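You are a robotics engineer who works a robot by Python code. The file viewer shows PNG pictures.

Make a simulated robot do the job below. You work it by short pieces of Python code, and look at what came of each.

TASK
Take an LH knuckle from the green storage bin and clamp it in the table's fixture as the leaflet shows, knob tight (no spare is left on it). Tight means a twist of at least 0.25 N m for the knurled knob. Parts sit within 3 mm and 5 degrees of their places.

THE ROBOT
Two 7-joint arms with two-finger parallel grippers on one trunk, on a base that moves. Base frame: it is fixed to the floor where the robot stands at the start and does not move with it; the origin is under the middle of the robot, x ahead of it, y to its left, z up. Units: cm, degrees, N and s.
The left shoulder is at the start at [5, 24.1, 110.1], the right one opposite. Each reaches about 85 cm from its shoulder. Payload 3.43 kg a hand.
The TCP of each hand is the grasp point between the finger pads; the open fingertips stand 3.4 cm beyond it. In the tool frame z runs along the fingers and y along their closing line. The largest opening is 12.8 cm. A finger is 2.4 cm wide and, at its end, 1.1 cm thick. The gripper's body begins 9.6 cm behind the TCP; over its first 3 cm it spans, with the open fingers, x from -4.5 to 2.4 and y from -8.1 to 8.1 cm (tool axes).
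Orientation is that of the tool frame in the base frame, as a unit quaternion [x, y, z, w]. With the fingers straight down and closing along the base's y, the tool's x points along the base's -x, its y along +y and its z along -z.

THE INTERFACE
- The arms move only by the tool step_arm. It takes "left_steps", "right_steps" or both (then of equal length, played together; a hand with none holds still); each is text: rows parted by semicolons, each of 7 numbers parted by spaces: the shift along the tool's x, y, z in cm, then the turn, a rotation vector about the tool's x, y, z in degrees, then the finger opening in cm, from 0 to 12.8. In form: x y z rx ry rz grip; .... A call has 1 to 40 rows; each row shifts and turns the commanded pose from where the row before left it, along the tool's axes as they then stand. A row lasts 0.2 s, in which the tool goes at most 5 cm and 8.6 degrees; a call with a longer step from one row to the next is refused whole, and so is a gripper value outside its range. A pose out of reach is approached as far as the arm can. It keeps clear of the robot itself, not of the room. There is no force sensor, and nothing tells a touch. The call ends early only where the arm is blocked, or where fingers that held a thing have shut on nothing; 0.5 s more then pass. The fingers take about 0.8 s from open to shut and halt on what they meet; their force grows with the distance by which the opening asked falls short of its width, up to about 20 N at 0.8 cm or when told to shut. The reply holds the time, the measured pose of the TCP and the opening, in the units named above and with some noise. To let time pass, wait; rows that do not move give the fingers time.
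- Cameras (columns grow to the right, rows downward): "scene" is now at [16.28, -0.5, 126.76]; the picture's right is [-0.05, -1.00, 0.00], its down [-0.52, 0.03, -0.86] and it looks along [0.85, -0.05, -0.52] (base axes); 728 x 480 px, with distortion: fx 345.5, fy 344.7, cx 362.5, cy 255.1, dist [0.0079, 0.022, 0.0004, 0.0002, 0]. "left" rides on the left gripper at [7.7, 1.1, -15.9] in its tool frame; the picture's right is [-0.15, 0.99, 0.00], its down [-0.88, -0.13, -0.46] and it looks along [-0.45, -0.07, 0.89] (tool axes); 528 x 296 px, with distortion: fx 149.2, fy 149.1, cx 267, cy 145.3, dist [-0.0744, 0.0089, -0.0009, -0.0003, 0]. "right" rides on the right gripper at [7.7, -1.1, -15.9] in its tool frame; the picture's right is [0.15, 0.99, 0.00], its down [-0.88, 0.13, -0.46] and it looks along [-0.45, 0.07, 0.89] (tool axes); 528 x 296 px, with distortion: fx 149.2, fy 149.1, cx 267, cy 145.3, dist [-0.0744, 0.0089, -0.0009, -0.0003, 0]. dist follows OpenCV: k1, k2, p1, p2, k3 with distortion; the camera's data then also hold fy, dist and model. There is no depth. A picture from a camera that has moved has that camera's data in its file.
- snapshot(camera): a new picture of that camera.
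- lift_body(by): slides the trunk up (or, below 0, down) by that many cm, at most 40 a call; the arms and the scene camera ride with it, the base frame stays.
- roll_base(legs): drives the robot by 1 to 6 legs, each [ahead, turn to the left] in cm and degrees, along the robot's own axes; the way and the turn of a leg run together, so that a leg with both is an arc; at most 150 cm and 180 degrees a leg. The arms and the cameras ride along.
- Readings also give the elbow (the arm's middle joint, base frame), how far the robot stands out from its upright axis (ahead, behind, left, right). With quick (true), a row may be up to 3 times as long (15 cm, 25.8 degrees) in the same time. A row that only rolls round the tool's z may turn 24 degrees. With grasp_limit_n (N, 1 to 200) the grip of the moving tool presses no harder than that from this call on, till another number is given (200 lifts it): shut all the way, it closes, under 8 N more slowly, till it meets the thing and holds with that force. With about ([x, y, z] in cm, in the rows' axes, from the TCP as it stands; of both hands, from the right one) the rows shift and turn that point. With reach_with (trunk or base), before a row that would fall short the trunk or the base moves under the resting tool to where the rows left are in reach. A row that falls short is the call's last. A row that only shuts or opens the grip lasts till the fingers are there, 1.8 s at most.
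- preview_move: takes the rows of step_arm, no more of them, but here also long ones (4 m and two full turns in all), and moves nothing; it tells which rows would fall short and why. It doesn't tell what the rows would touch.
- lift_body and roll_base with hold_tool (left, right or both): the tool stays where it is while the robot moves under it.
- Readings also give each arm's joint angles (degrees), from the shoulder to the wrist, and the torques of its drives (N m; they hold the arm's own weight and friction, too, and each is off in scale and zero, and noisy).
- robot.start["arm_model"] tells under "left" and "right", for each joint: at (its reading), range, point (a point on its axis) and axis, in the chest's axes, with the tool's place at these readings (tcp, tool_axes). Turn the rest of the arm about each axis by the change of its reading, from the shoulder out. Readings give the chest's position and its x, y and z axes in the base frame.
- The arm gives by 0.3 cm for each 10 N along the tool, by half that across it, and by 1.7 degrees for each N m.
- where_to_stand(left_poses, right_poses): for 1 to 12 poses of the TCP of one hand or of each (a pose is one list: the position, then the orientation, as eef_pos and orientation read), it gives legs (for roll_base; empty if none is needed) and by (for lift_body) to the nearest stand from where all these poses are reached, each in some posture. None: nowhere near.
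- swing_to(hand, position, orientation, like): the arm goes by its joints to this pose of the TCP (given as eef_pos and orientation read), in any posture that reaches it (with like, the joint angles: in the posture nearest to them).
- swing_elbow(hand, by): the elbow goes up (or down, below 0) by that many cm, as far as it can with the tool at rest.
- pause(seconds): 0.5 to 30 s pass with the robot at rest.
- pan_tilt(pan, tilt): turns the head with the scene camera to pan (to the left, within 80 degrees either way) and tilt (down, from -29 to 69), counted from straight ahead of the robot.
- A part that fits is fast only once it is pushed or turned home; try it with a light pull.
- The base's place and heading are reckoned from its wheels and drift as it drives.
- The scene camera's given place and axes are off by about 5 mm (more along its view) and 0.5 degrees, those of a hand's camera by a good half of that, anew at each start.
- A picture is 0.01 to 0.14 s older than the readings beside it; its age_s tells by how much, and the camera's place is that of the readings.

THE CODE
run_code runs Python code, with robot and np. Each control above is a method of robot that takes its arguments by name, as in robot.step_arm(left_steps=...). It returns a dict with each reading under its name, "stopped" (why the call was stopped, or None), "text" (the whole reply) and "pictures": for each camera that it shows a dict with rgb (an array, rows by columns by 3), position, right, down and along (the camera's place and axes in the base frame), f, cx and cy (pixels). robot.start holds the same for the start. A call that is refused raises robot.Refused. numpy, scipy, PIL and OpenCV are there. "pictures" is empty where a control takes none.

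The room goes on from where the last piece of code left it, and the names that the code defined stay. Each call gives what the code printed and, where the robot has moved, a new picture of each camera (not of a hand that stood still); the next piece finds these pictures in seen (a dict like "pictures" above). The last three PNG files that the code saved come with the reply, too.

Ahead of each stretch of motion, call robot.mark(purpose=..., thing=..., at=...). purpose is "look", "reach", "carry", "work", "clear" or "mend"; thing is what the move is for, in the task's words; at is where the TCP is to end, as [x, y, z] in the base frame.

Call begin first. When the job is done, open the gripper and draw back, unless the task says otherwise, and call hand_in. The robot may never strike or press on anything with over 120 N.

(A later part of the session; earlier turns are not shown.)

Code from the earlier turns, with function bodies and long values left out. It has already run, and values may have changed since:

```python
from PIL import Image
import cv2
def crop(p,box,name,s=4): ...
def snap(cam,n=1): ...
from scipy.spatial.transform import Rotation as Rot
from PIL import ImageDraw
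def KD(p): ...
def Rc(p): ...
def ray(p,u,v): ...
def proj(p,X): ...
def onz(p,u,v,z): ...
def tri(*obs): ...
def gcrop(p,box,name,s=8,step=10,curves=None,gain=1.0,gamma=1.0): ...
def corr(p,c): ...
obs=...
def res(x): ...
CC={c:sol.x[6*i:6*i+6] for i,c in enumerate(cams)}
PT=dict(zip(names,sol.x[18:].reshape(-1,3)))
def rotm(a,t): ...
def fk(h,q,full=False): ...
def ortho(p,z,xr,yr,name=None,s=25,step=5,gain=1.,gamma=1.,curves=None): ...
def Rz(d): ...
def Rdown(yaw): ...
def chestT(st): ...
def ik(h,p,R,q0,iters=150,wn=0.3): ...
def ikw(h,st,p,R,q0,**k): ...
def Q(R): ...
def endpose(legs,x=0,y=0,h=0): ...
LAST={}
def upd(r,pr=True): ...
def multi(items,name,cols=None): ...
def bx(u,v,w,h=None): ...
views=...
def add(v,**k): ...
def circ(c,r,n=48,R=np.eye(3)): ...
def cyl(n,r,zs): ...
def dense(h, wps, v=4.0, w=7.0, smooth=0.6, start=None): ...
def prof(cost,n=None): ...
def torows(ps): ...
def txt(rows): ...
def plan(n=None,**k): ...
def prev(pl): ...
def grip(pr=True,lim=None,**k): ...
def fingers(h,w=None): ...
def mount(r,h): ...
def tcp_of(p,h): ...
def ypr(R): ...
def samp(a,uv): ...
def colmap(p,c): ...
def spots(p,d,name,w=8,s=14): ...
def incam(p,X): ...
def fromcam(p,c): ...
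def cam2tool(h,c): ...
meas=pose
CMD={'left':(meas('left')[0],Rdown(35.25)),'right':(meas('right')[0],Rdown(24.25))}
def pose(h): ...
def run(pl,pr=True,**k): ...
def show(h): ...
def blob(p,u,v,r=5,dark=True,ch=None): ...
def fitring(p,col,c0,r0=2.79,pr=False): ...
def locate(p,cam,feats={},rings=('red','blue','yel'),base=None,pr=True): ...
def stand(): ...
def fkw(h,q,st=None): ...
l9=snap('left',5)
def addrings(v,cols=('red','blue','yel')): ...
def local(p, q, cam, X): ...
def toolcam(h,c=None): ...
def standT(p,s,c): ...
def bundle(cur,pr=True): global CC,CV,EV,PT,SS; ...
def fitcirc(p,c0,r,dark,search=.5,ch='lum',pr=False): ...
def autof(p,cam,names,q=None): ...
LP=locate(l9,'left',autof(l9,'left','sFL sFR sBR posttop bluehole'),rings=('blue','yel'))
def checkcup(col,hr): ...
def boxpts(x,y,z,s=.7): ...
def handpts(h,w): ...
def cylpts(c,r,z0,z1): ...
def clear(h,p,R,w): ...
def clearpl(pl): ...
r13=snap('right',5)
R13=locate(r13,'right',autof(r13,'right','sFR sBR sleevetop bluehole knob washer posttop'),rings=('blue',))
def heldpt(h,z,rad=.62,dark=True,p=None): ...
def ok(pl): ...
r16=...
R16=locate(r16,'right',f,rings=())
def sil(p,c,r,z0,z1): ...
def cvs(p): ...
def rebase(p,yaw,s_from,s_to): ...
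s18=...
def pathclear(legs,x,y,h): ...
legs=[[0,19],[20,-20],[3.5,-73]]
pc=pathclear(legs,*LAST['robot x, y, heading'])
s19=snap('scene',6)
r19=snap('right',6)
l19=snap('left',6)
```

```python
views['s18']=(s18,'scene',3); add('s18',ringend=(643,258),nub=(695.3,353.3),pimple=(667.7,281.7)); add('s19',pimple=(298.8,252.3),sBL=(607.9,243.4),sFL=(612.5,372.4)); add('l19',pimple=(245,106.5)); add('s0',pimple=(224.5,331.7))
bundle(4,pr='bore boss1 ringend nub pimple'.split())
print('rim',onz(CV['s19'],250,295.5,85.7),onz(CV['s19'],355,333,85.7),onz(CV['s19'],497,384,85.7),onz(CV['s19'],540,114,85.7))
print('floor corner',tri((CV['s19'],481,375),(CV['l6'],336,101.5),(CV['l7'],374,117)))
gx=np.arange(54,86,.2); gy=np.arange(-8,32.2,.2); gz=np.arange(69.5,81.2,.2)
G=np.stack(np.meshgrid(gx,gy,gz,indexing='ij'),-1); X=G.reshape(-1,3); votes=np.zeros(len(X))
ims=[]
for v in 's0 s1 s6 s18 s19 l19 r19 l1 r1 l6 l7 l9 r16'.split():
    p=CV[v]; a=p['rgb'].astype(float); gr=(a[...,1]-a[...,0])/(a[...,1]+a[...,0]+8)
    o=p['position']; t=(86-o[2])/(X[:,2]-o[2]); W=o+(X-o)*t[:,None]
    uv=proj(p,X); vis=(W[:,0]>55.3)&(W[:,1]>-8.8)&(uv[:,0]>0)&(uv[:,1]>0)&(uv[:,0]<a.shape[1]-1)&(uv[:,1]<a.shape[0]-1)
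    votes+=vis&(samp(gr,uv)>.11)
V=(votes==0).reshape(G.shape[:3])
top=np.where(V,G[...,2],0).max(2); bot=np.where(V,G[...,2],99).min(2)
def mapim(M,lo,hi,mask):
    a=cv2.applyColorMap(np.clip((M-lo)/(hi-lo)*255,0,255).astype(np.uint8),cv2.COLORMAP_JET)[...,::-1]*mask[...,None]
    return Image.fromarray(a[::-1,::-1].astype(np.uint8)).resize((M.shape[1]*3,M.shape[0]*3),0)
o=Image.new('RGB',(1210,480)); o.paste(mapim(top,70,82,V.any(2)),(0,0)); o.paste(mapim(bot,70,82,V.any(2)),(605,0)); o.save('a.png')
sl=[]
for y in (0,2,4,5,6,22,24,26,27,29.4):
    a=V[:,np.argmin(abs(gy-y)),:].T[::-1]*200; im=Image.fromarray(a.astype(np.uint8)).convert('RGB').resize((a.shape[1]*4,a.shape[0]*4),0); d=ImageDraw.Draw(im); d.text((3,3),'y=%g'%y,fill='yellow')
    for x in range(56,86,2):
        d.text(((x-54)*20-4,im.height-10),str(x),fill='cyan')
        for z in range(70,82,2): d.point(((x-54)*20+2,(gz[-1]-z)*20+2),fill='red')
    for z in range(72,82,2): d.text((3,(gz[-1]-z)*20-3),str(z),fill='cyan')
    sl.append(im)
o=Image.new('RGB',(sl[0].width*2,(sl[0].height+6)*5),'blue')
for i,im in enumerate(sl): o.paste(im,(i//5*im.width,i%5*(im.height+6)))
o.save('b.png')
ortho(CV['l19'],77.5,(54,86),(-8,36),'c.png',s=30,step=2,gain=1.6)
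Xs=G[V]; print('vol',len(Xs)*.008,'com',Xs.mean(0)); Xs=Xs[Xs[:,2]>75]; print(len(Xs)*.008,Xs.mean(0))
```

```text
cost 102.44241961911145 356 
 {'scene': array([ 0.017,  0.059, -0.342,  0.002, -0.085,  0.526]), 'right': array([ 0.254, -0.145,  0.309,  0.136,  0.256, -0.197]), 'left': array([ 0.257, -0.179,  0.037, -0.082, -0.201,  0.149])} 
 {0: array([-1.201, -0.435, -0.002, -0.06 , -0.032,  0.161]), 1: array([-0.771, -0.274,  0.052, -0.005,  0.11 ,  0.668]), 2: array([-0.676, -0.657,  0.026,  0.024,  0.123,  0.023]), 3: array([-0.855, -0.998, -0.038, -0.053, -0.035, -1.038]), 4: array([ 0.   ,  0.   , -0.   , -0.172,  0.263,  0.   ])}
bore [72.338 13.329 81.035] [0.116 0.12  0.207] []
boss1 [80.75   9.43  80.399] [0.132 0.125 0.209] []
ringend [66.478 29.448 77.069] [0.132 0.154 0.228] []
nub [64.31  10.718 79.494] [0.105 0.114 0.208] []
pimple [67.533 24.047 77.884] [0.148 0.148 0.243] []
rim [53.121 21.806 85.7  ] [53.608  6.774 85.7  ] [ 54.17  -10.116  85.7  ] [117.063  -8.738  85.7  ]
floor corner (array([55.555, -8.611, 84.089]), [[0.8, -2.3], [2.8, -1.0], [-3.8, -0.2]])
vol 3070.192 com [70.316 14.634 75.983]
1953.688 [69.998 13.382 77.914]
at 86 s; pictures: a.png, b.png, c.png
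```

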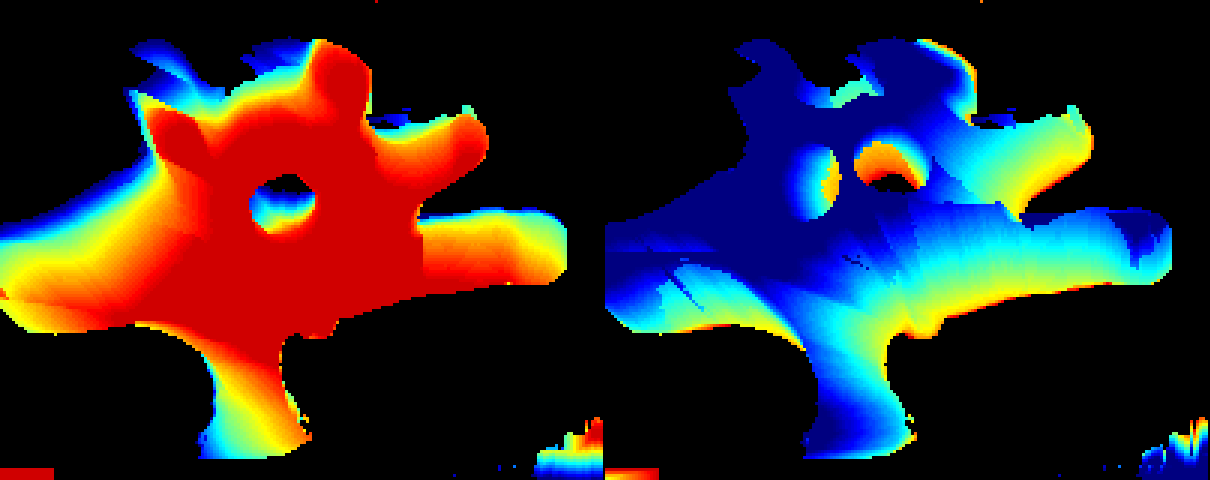

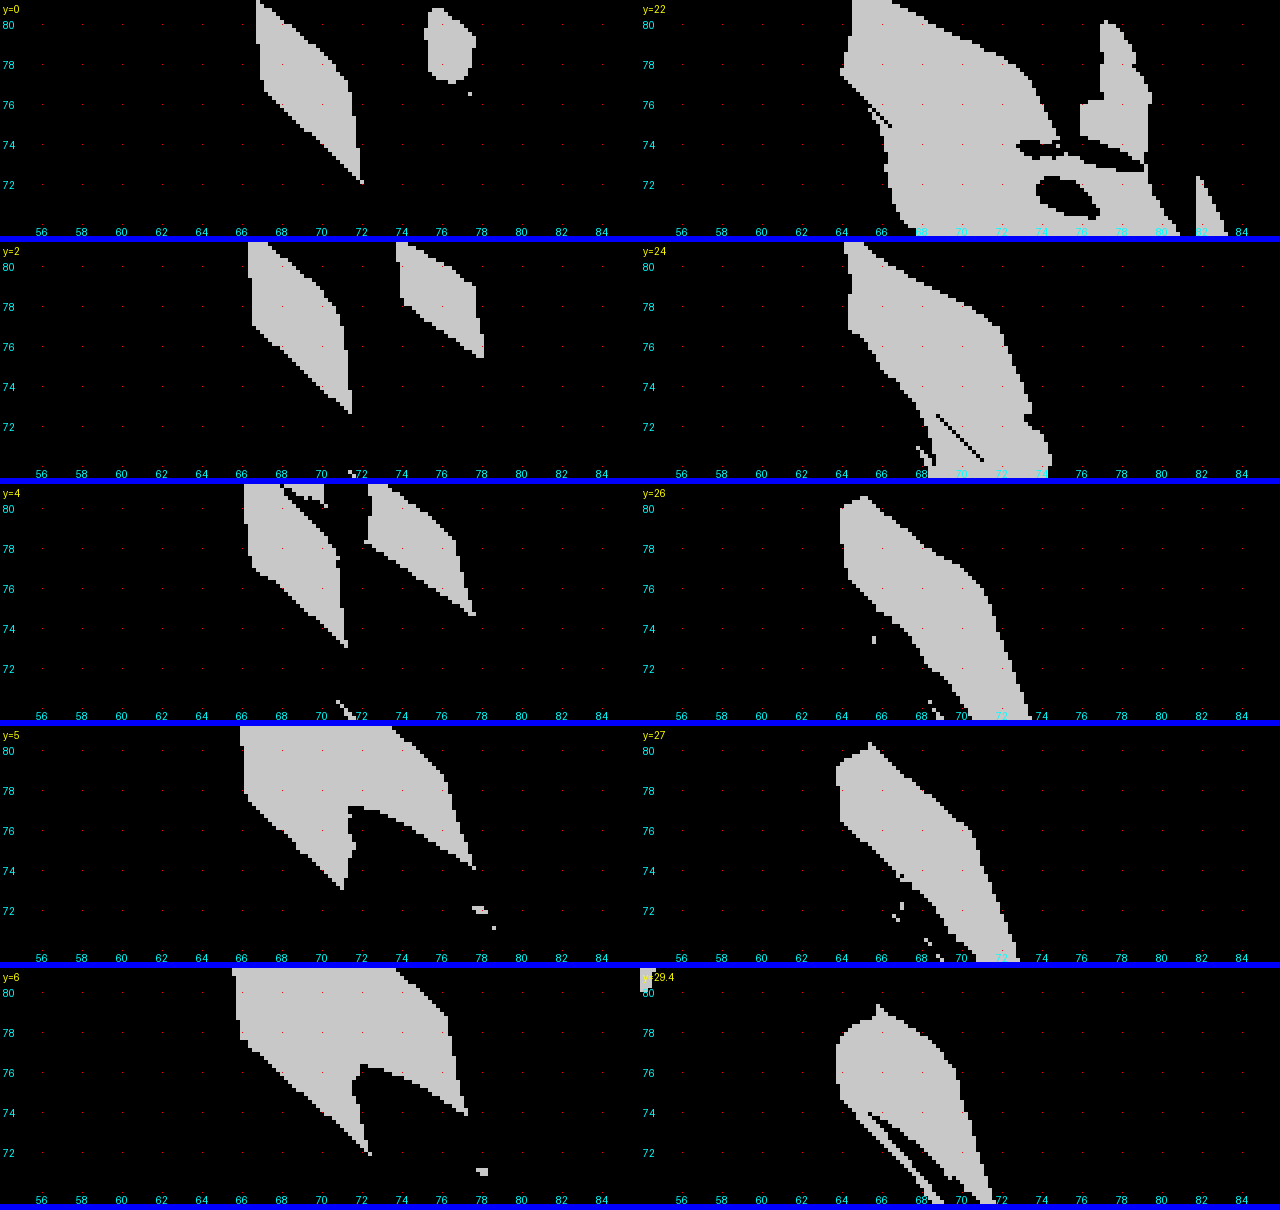

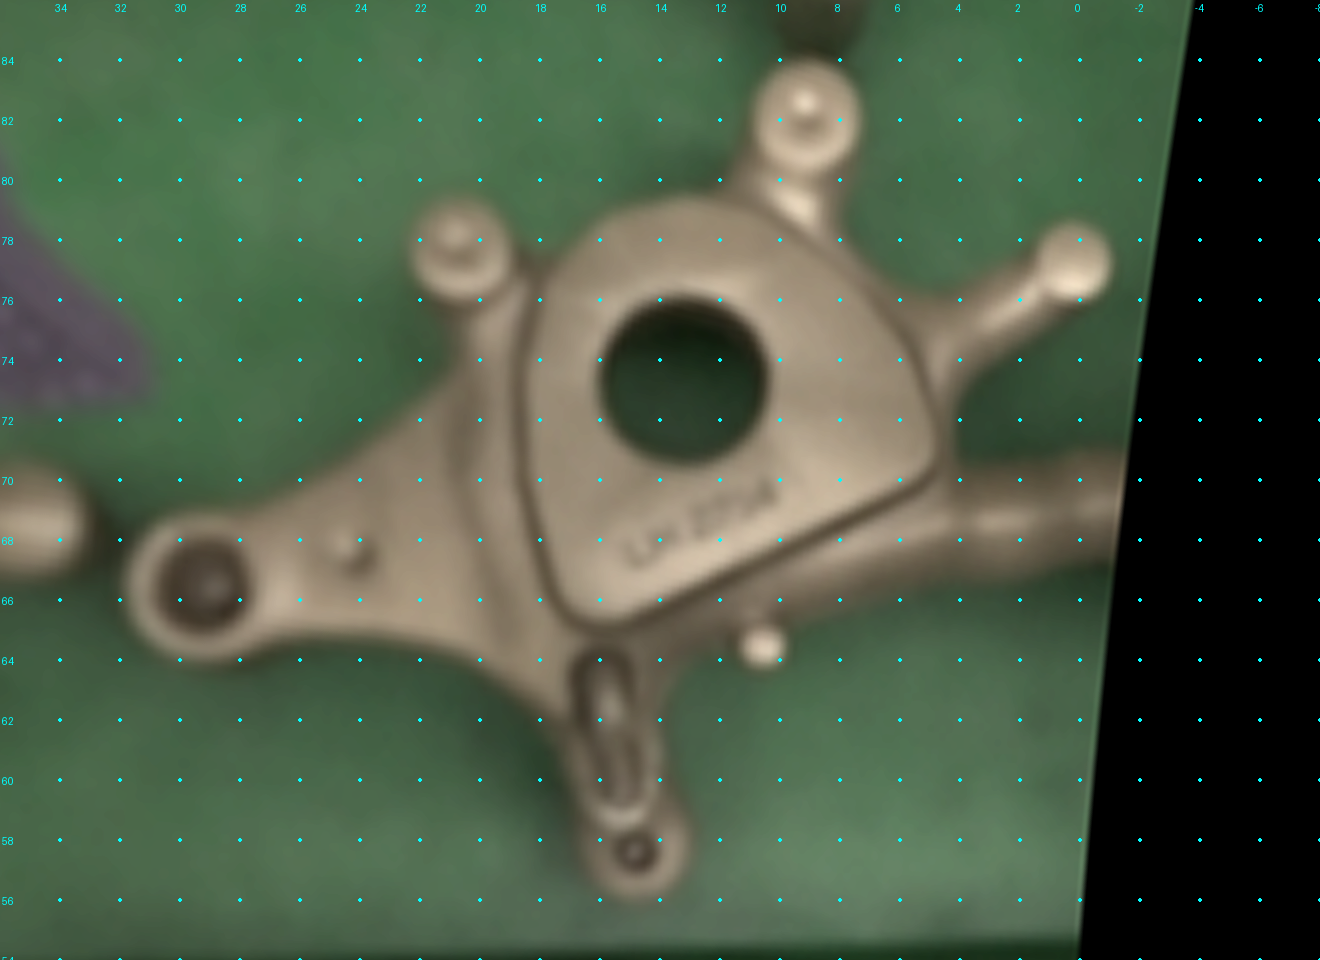

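```python
def fing(p,R,w,col='lime'):
    out=[]
    for sg in (-1,1):
        for z in (0,):
            a=np.array([[-1.2,sg*w/2,z],[-1.2,sg*(w/2+1.3),z],[1.2,sg*(w/2+1.3),z],[1.2,sg*w/2,z],[-1.2,sg*w/2,z]]); out.append((np.array(p)+a@R.T,col))
    return out
gL=np.array([66.85,27.7,76.6]); gR=np.array([71.25,4.2,78.0]); RL=Rdown(103); RR=Rdown(96)
FIX={n:PT[n+'ring']-PT['postbase'] for n in ('red','blue','yel')}
def ang(v): return np.degrees(np.arctan2(v[1],v[0]))
print(ang(PT['ringend']-PT['bore'])-ang(FIX['red']),ang(PT['boss1']-PT['bore'])-ang(FIX['yel']),ang(PT['boss1']-PT['ringend'])-ang(FIX['yel']-FIX['red']))
feet={n:np.r_[(PT['bore']+Rz(4.45)@v)[:2],71.5] for n,v in FIX.items()}; print(feet)
cv=fing(gL-[0,0,.8],RL,4.8)+fing(gR,RR,9.9)+[circ(c,1.6) for c in feet.values()]+[circ(PT['bore'],2.55)]
gcrop(CV['s19'],(245,195,480,335),'a.png',6,gain=1.6,gamma=.8,curves=cv,step=0)
multi([(CV['l19'],(165,0,295,160),6,dict(gain=1.6,curves=cv,step=0)),(CV['r19'],(190,65,295,195),7,dict(gain=1.6,curves=cv,step=0))],'b.png')
multi([(CV['r16'],(345,140,425,200),9,dict(gain=2,curves=cv,step=0)),(CV['l9'],(270,120,340,185),9,dict(gain=2,curves=cv,step=0)),(CV['s0'],(310,270,390,355),8,dict(gain=2,gamma=.7,curves=cv,step=0)),(CV['s6'],(70,240,160,330),7,dict(gain=2,gamma=.7,curves=cv,step=0))],'c.png',2)
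```

```text
4.387031356406098 4.324544030146786 4.490952259443937
{'red': array([66.418, 29.558, 71.5  ]), 'blue': array([69.32 , -3.971, 71.5  ]), 'yel': array([80.721,  9.466, 71.5  ])}
at 86 s; pictures: a.png, b.png, c.png
```

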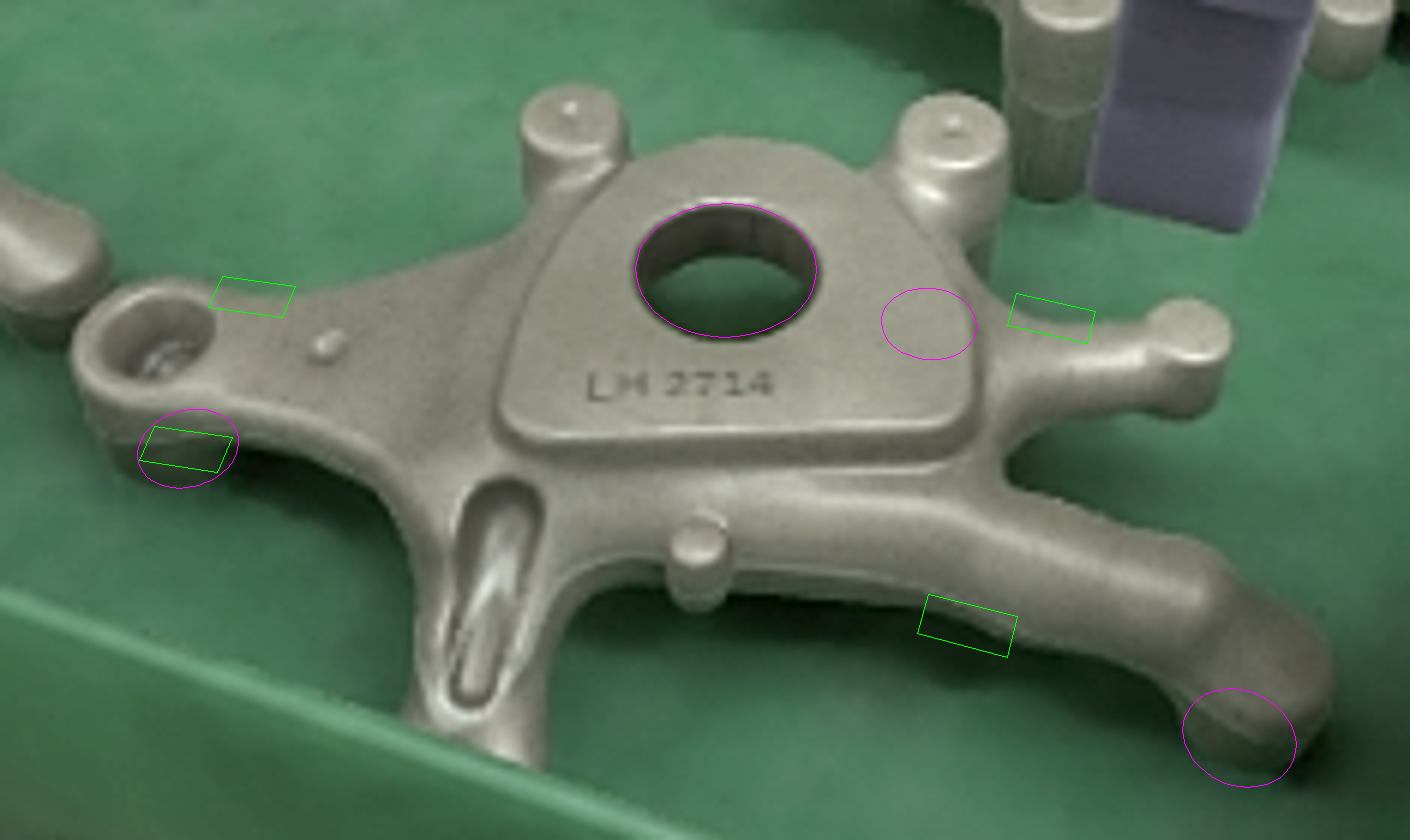

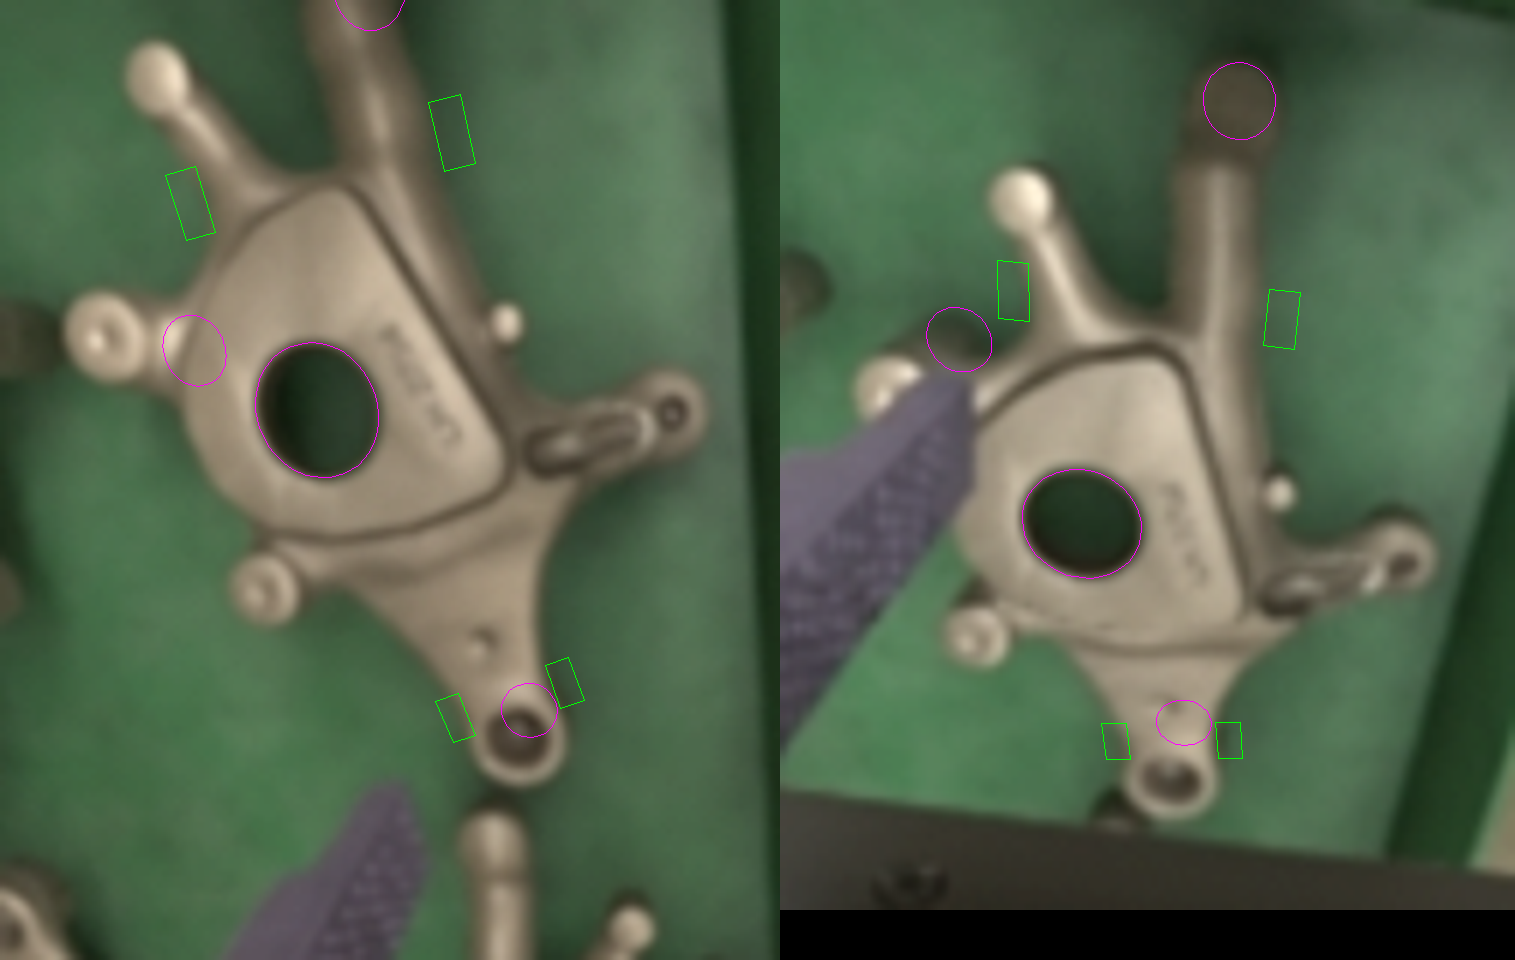

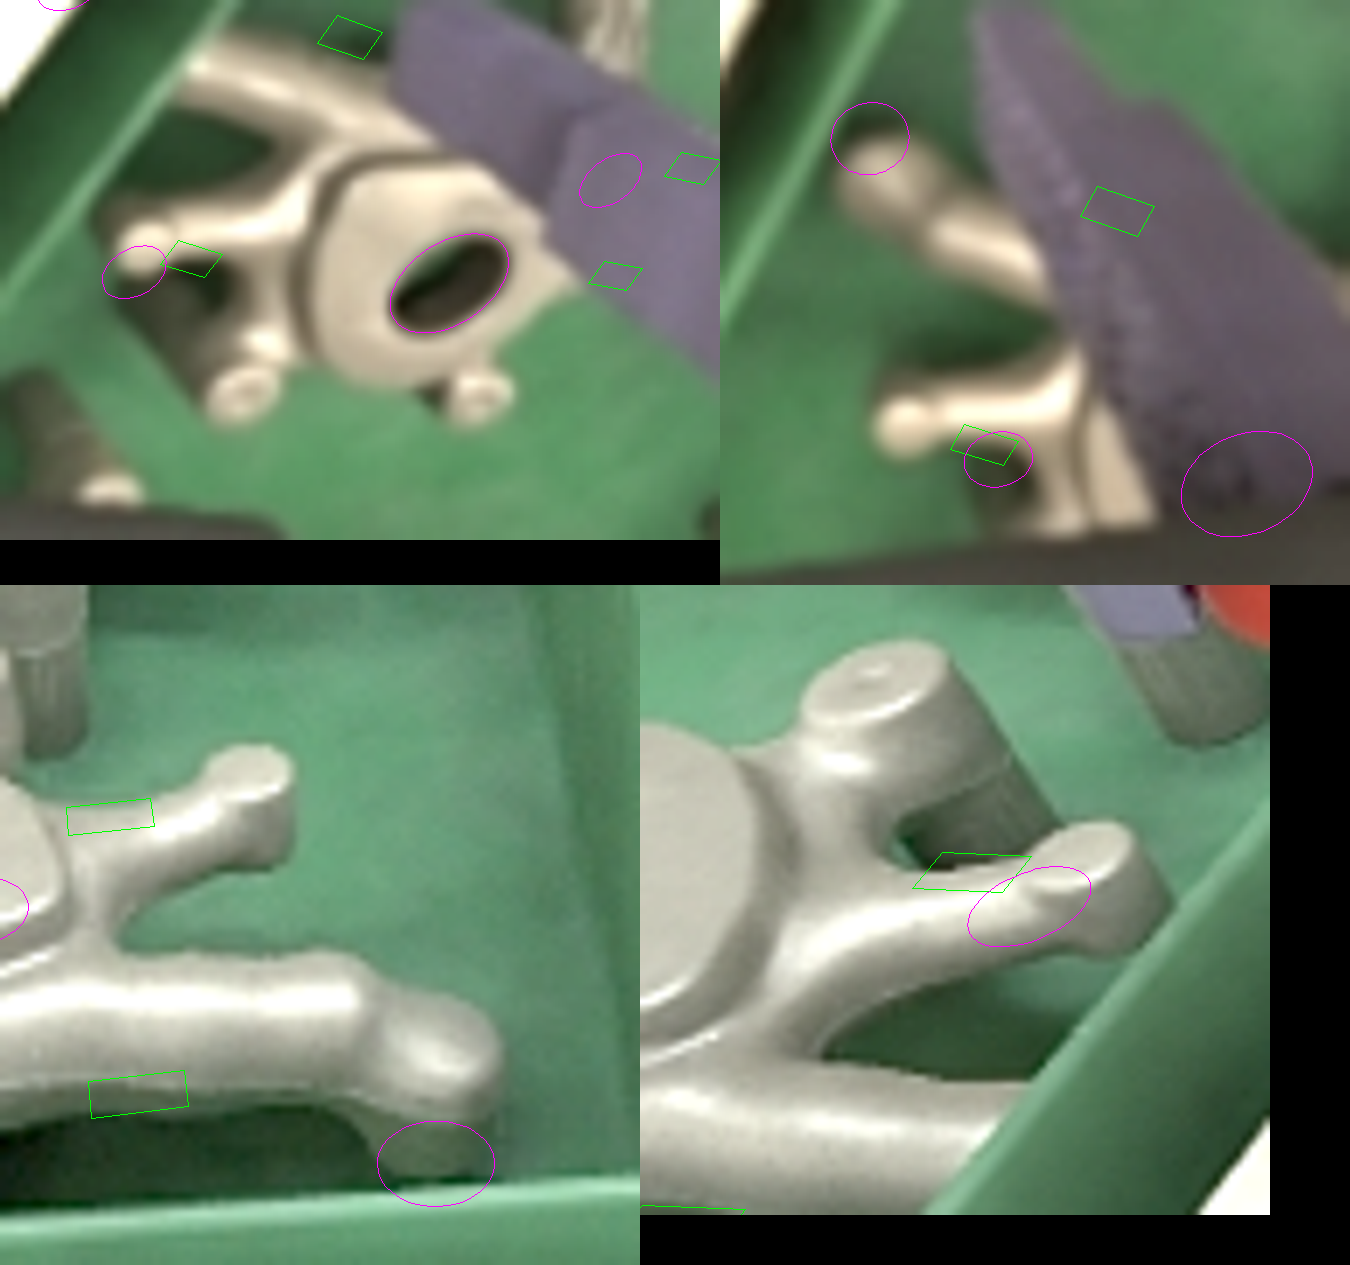

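```python
gL=np.array([66.85,27.7,76.8]); gR=np.array([71.25,4.3,77.9])
robot.mark(purpose="reach",thing="LH knuckle",at=gR.tolist())
pl=plan(left=[(gL+[0,0,14],RL,8),(gL+[0,0,5],None,8),(gL,None,8,2.2)],right=[(gR+[0,0,14],RR,12.8),(gR+[0,0,5],None,12.8),(gR,None,12.8,2.2)],v=3.5)
if ok(pl):
    r=run(pl)
    s20=snap('scene',5); r20=snap('right',5); l20=snap('left',5)
    KN='bore boss1 boss2 boss3 ringend nub fhole pimple'.split()
    cv=[PT[n] for n in KN]+[circ(PT['bore'],2.58)]+fing(gL-[0,0,.8],RL,4.8)+fing(gR,RR,9.9)
    multi([(corr(l20,CC['left']),(130,0,360,180),5,dict(gain=1.4,curves=cv))],'a.png')
    multi([(corr(r20,CC['right']),(160,40,380,200),5,dict(gain=1.4,curves=cv))],'b.png')
    gcrop(dict(CV['s19'],rgb=s20['rgb']),(235,185,480,335),'c.png',6,gain=1.5,curves=cv,step=0)
```

```text
rows [12, 12] every row is in reach
left t 89.1 cmd [66.85 27.7  76.8 ] [103.   0.   0.] off [ 0.04  0.02 -0.  ] [-0.25  0.08 -0.1 ] w 8.15 chestz 110.31 
   q [99.0, 23.7, -124.9, 75.2, -72.0, 62.5, -53.3] tq [17.38, 0.22, 4.84, -0.83, 0.0, -0.11, 0.02]
right t 89.1 cmd [71.25  4.3  77.9 ] [96.  0.  0.] off [-0.09  0.1  -0.13] [-0.12 -0.33 -0.13] w 12.79 chestz 110.31 
   q [87.9, 16.4, -103.2, 79.8, 90.2, -76.0, -11.7] tq [14.61, 0.12, 6.58, -0.32, -0.07, 0.03, 0.06]
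at 89 s; pictures: scene, right, left, a.png, b.png, c.png
```

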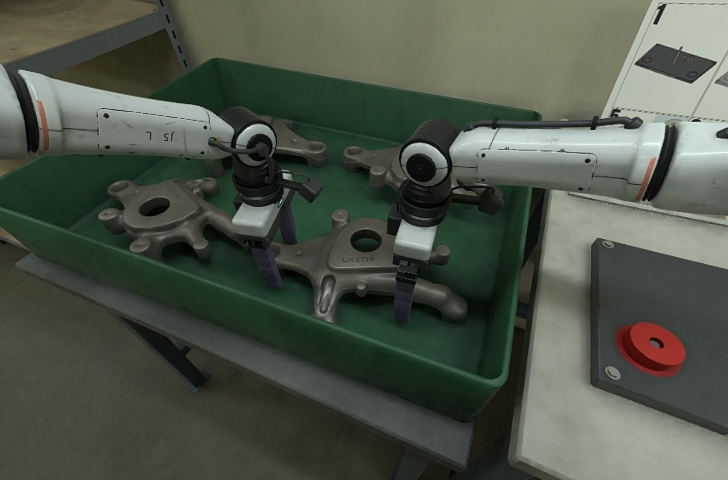

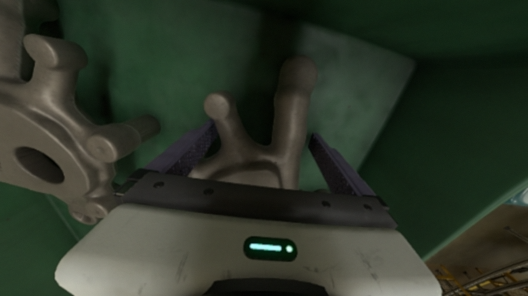

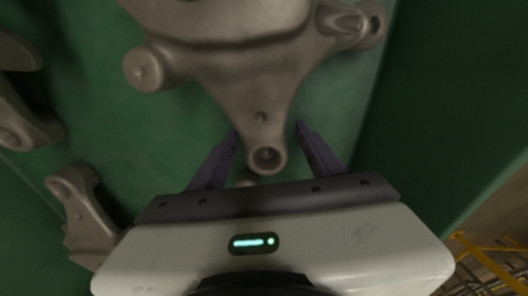

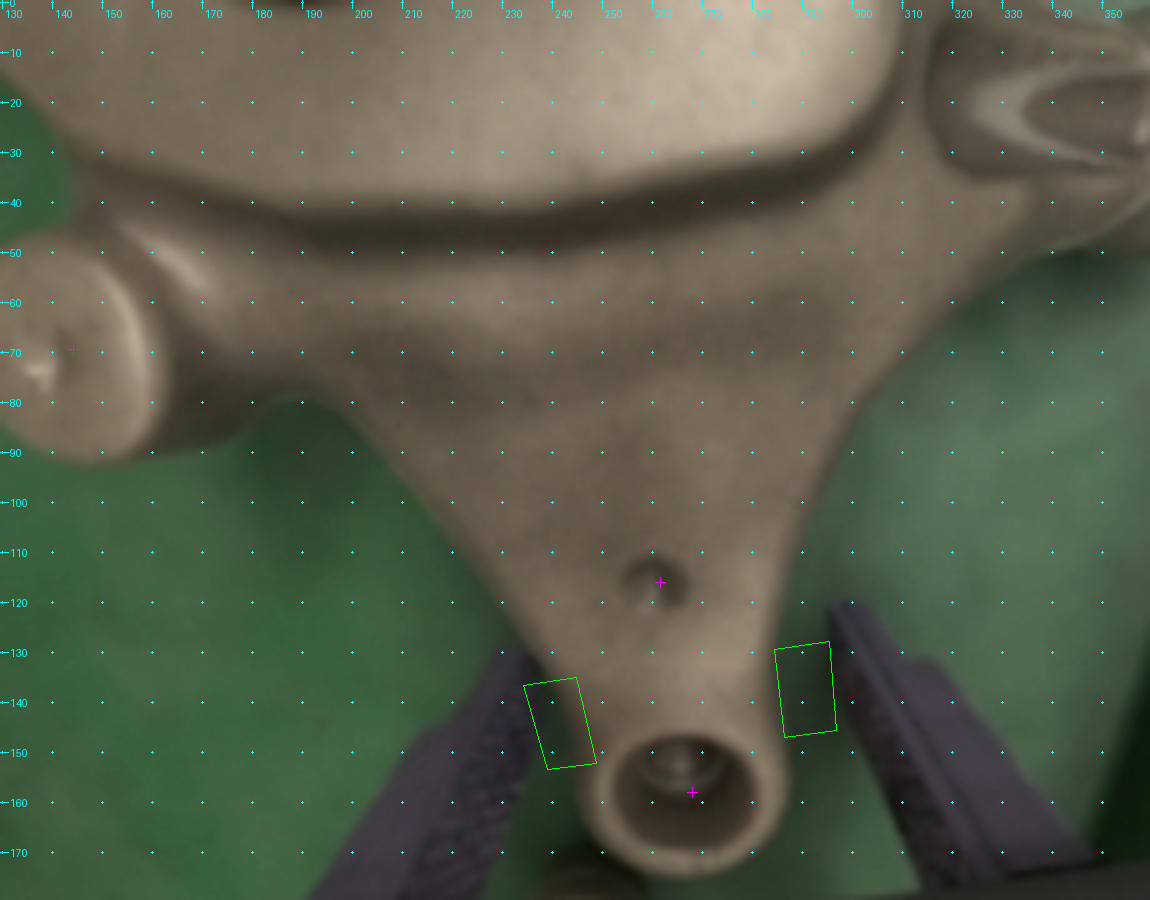

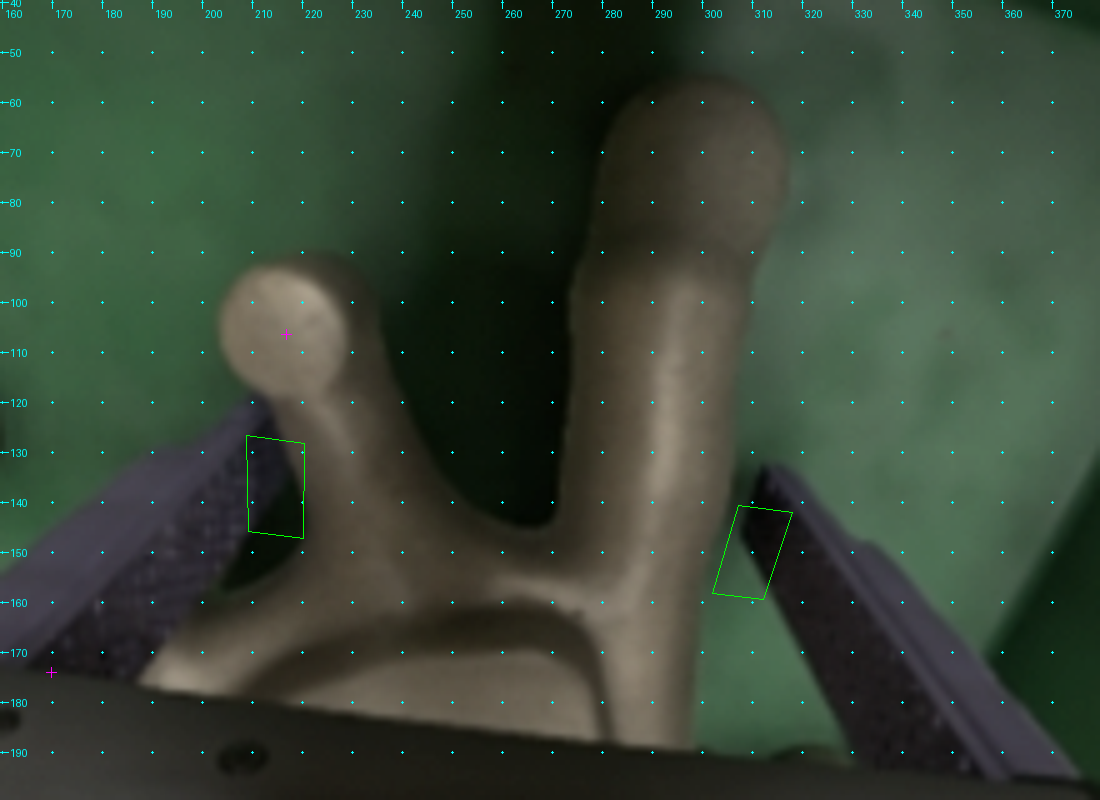

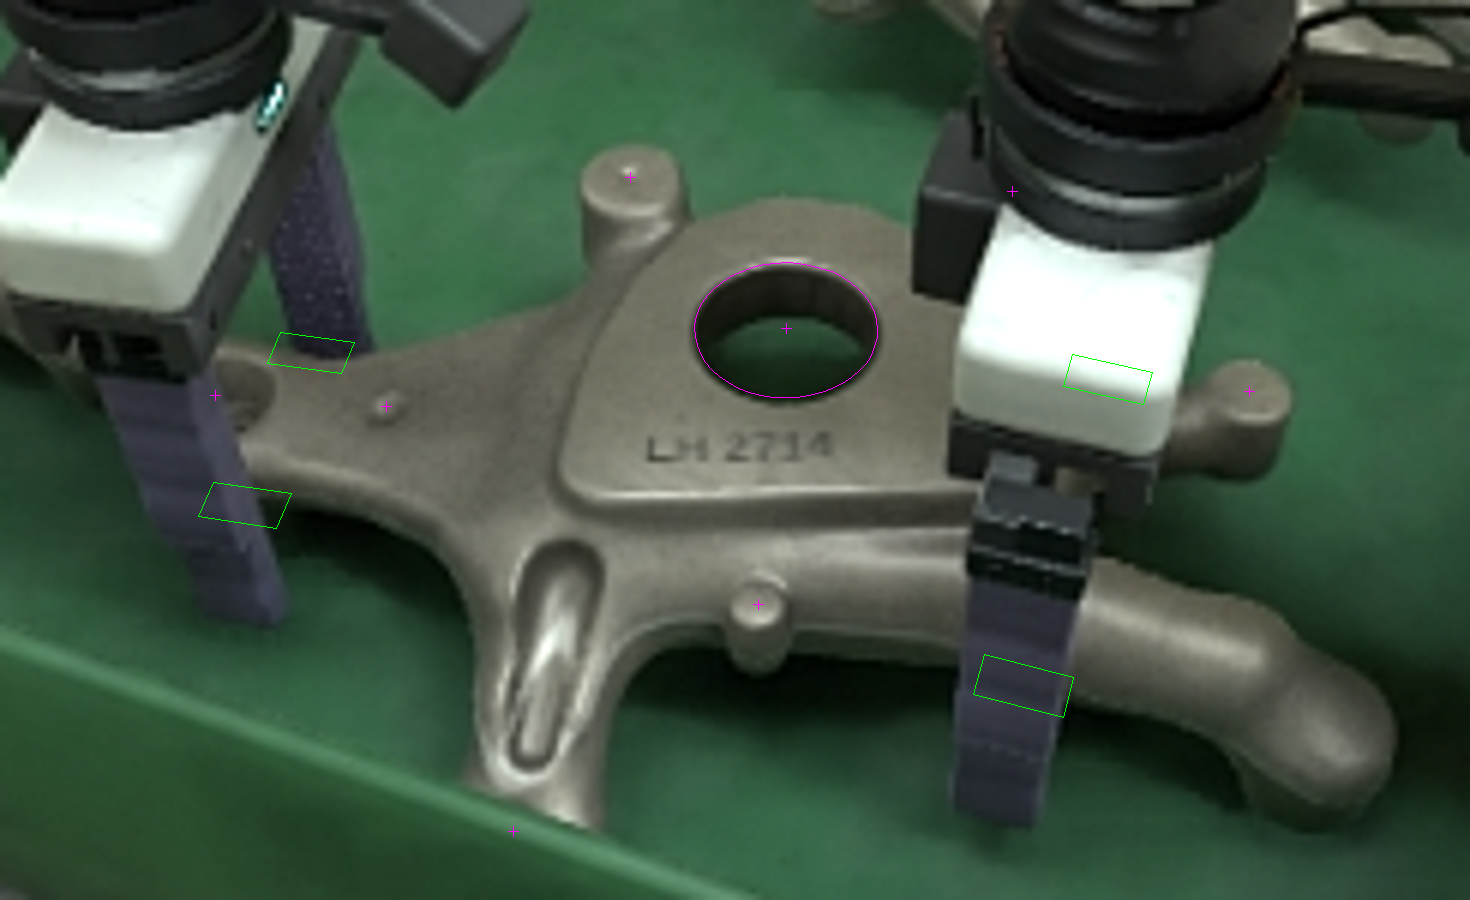

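```python
r=run({'left':[np.array([-.1,-.2,0,0,0,0,6.8]),np.array([0,0,0,0,0,0,0.])],'right':[np.array([-.1,-.2,0,0,0,0,11.8]),np.array([0,0,0,0,0,0,0.])]})
s21=snap('scene',5); r21=snap('right',5); l21=snap('left',5); M21={h:meas(h) for h in CMD}; C21={h:pose(h) for h in CMD}; T21={h:np.array(LAST[h+'_joint torques']) for h in CMD}
def both(wps,center=None,**k):
    # wps: (shift, rotation vector in degrees[, speed]) of the held body about center, from where it is now
    c=np.array(center) if center is not None else (pose('left')[0]+pose('right')[0])/2
    f,cost=dense('left',[(c+np.array(w[0],float),Rot.from_rotvec(w[1],degrees=True).as_matrix(),0)+tuple(w[2:]) for w in wps],start=(c,np.eye(3)),**k)
    out={}
    for h in CMD:
        p,R=pose(h); out[h]=torows([(a+A@(p-c),A@R,0) for a,A,_ in map(f,prof(cost))])
    return out
if 4.3<LAST['left_width']<5.5 and 9<LAST['right_width']<10.6:
    robot.mark(purpose="carry",thing="LH knuckle",at=[67.5,-50,93.8])
    r=run(both([([0,0,3],[0,0,0])],v=1))
    s22=snap('scene',5); r22=snap('right',5); l22=snap('left',5)
    multi([(l21,(110,0,400,180),2,dict(gain=1.4,step=20)),(l22,(110,0,400,180),2,dict(gain=1.4,step=20)),(r21,(130,30,420,210),2,dict(gain=1.4,step=20)),(r22,(130,30,420,210),2,dict(gain=1.4,step=20))],'a.png',2)
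    gcrop(dict(CV['s19'],rgb=s22['rgb']),(235,175,480,335),'c.png',5,gain=1.5,curves=[PT[n]+[0,0,3] for n in KN]+[circ(PT['bore']+[0,0,3],2.58)],step=0)
```

```text
left t 90.7 cmd [67.02 27.84 76.8 ] [103.   0.   0.] off [ 0.02 -0.02  0.09] [-0.19 -0.03 -0.12] w 6.05 chestz 110.23 
   q [98.9, 23.6, -124.7, 74.7, -72.0, 62.8, -53.7] tq [17.91, -1.05, 5.8, -1.19, 0.21, -0.83, 0.14]
right t 90.7 cmd [71.44  4.42 77.9 ] [96.  0.  0.] off [-0.23  0.01 -0.12] [-0.2  -0.06 -0.04] w 10.35 chestz 110.23 
   q [87.7, 16.1, -103.1, 79.1, 90.4, -76.3, -12.2] tq [15.77, 0.25, 7.24, -2.35, -1.11, 1.04, 0.01]
at 91 s; pictures: scene, right, left
```

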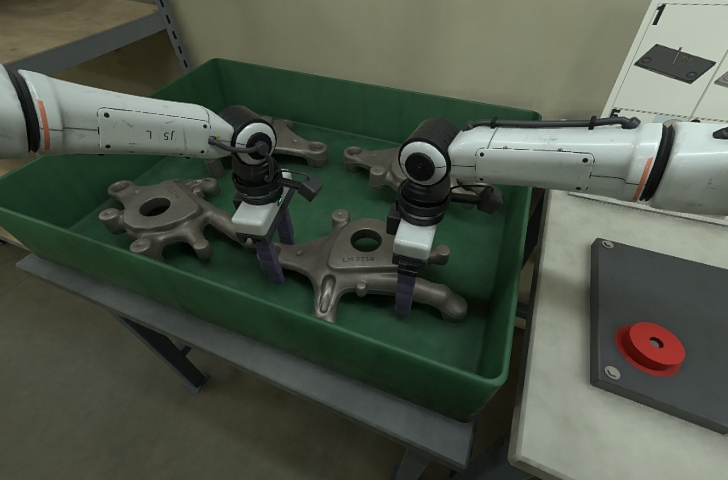

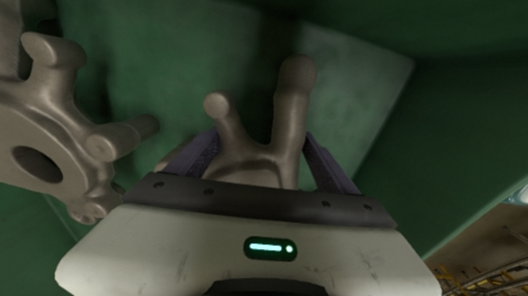

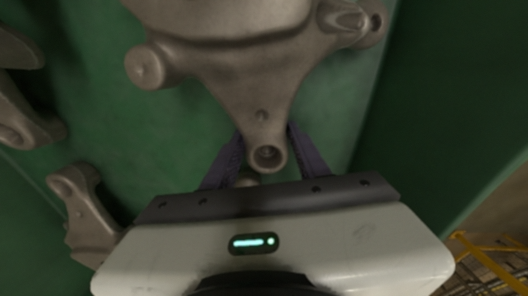

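```python
ql=dict(toolcam('left'),rgb=l21['rgb']); qr=dict(toolcam('right'),rgb=r21['rgb'])
multi([(ql,(200,90,330,190),6,dict(gain=2,curves=fing([0,0,0],np.eye(3),6.05)+fing([0,0,1.8],np.eye(3),6.05,'red'))),(ql,(200,90,330,190),6,dict(gain=2))],'a.png')
multi([(qr,(180,90,350,190),7,dict(gain=2,curves=fing([0,0,0],np.eye(3),10.35)))],'b.png')
gcrop(s21,(235,205,440,335),'c.png',7,gain=1.8,step=0)
```

```text
at 91 s; pictures: a.png, b.png, c.png
```

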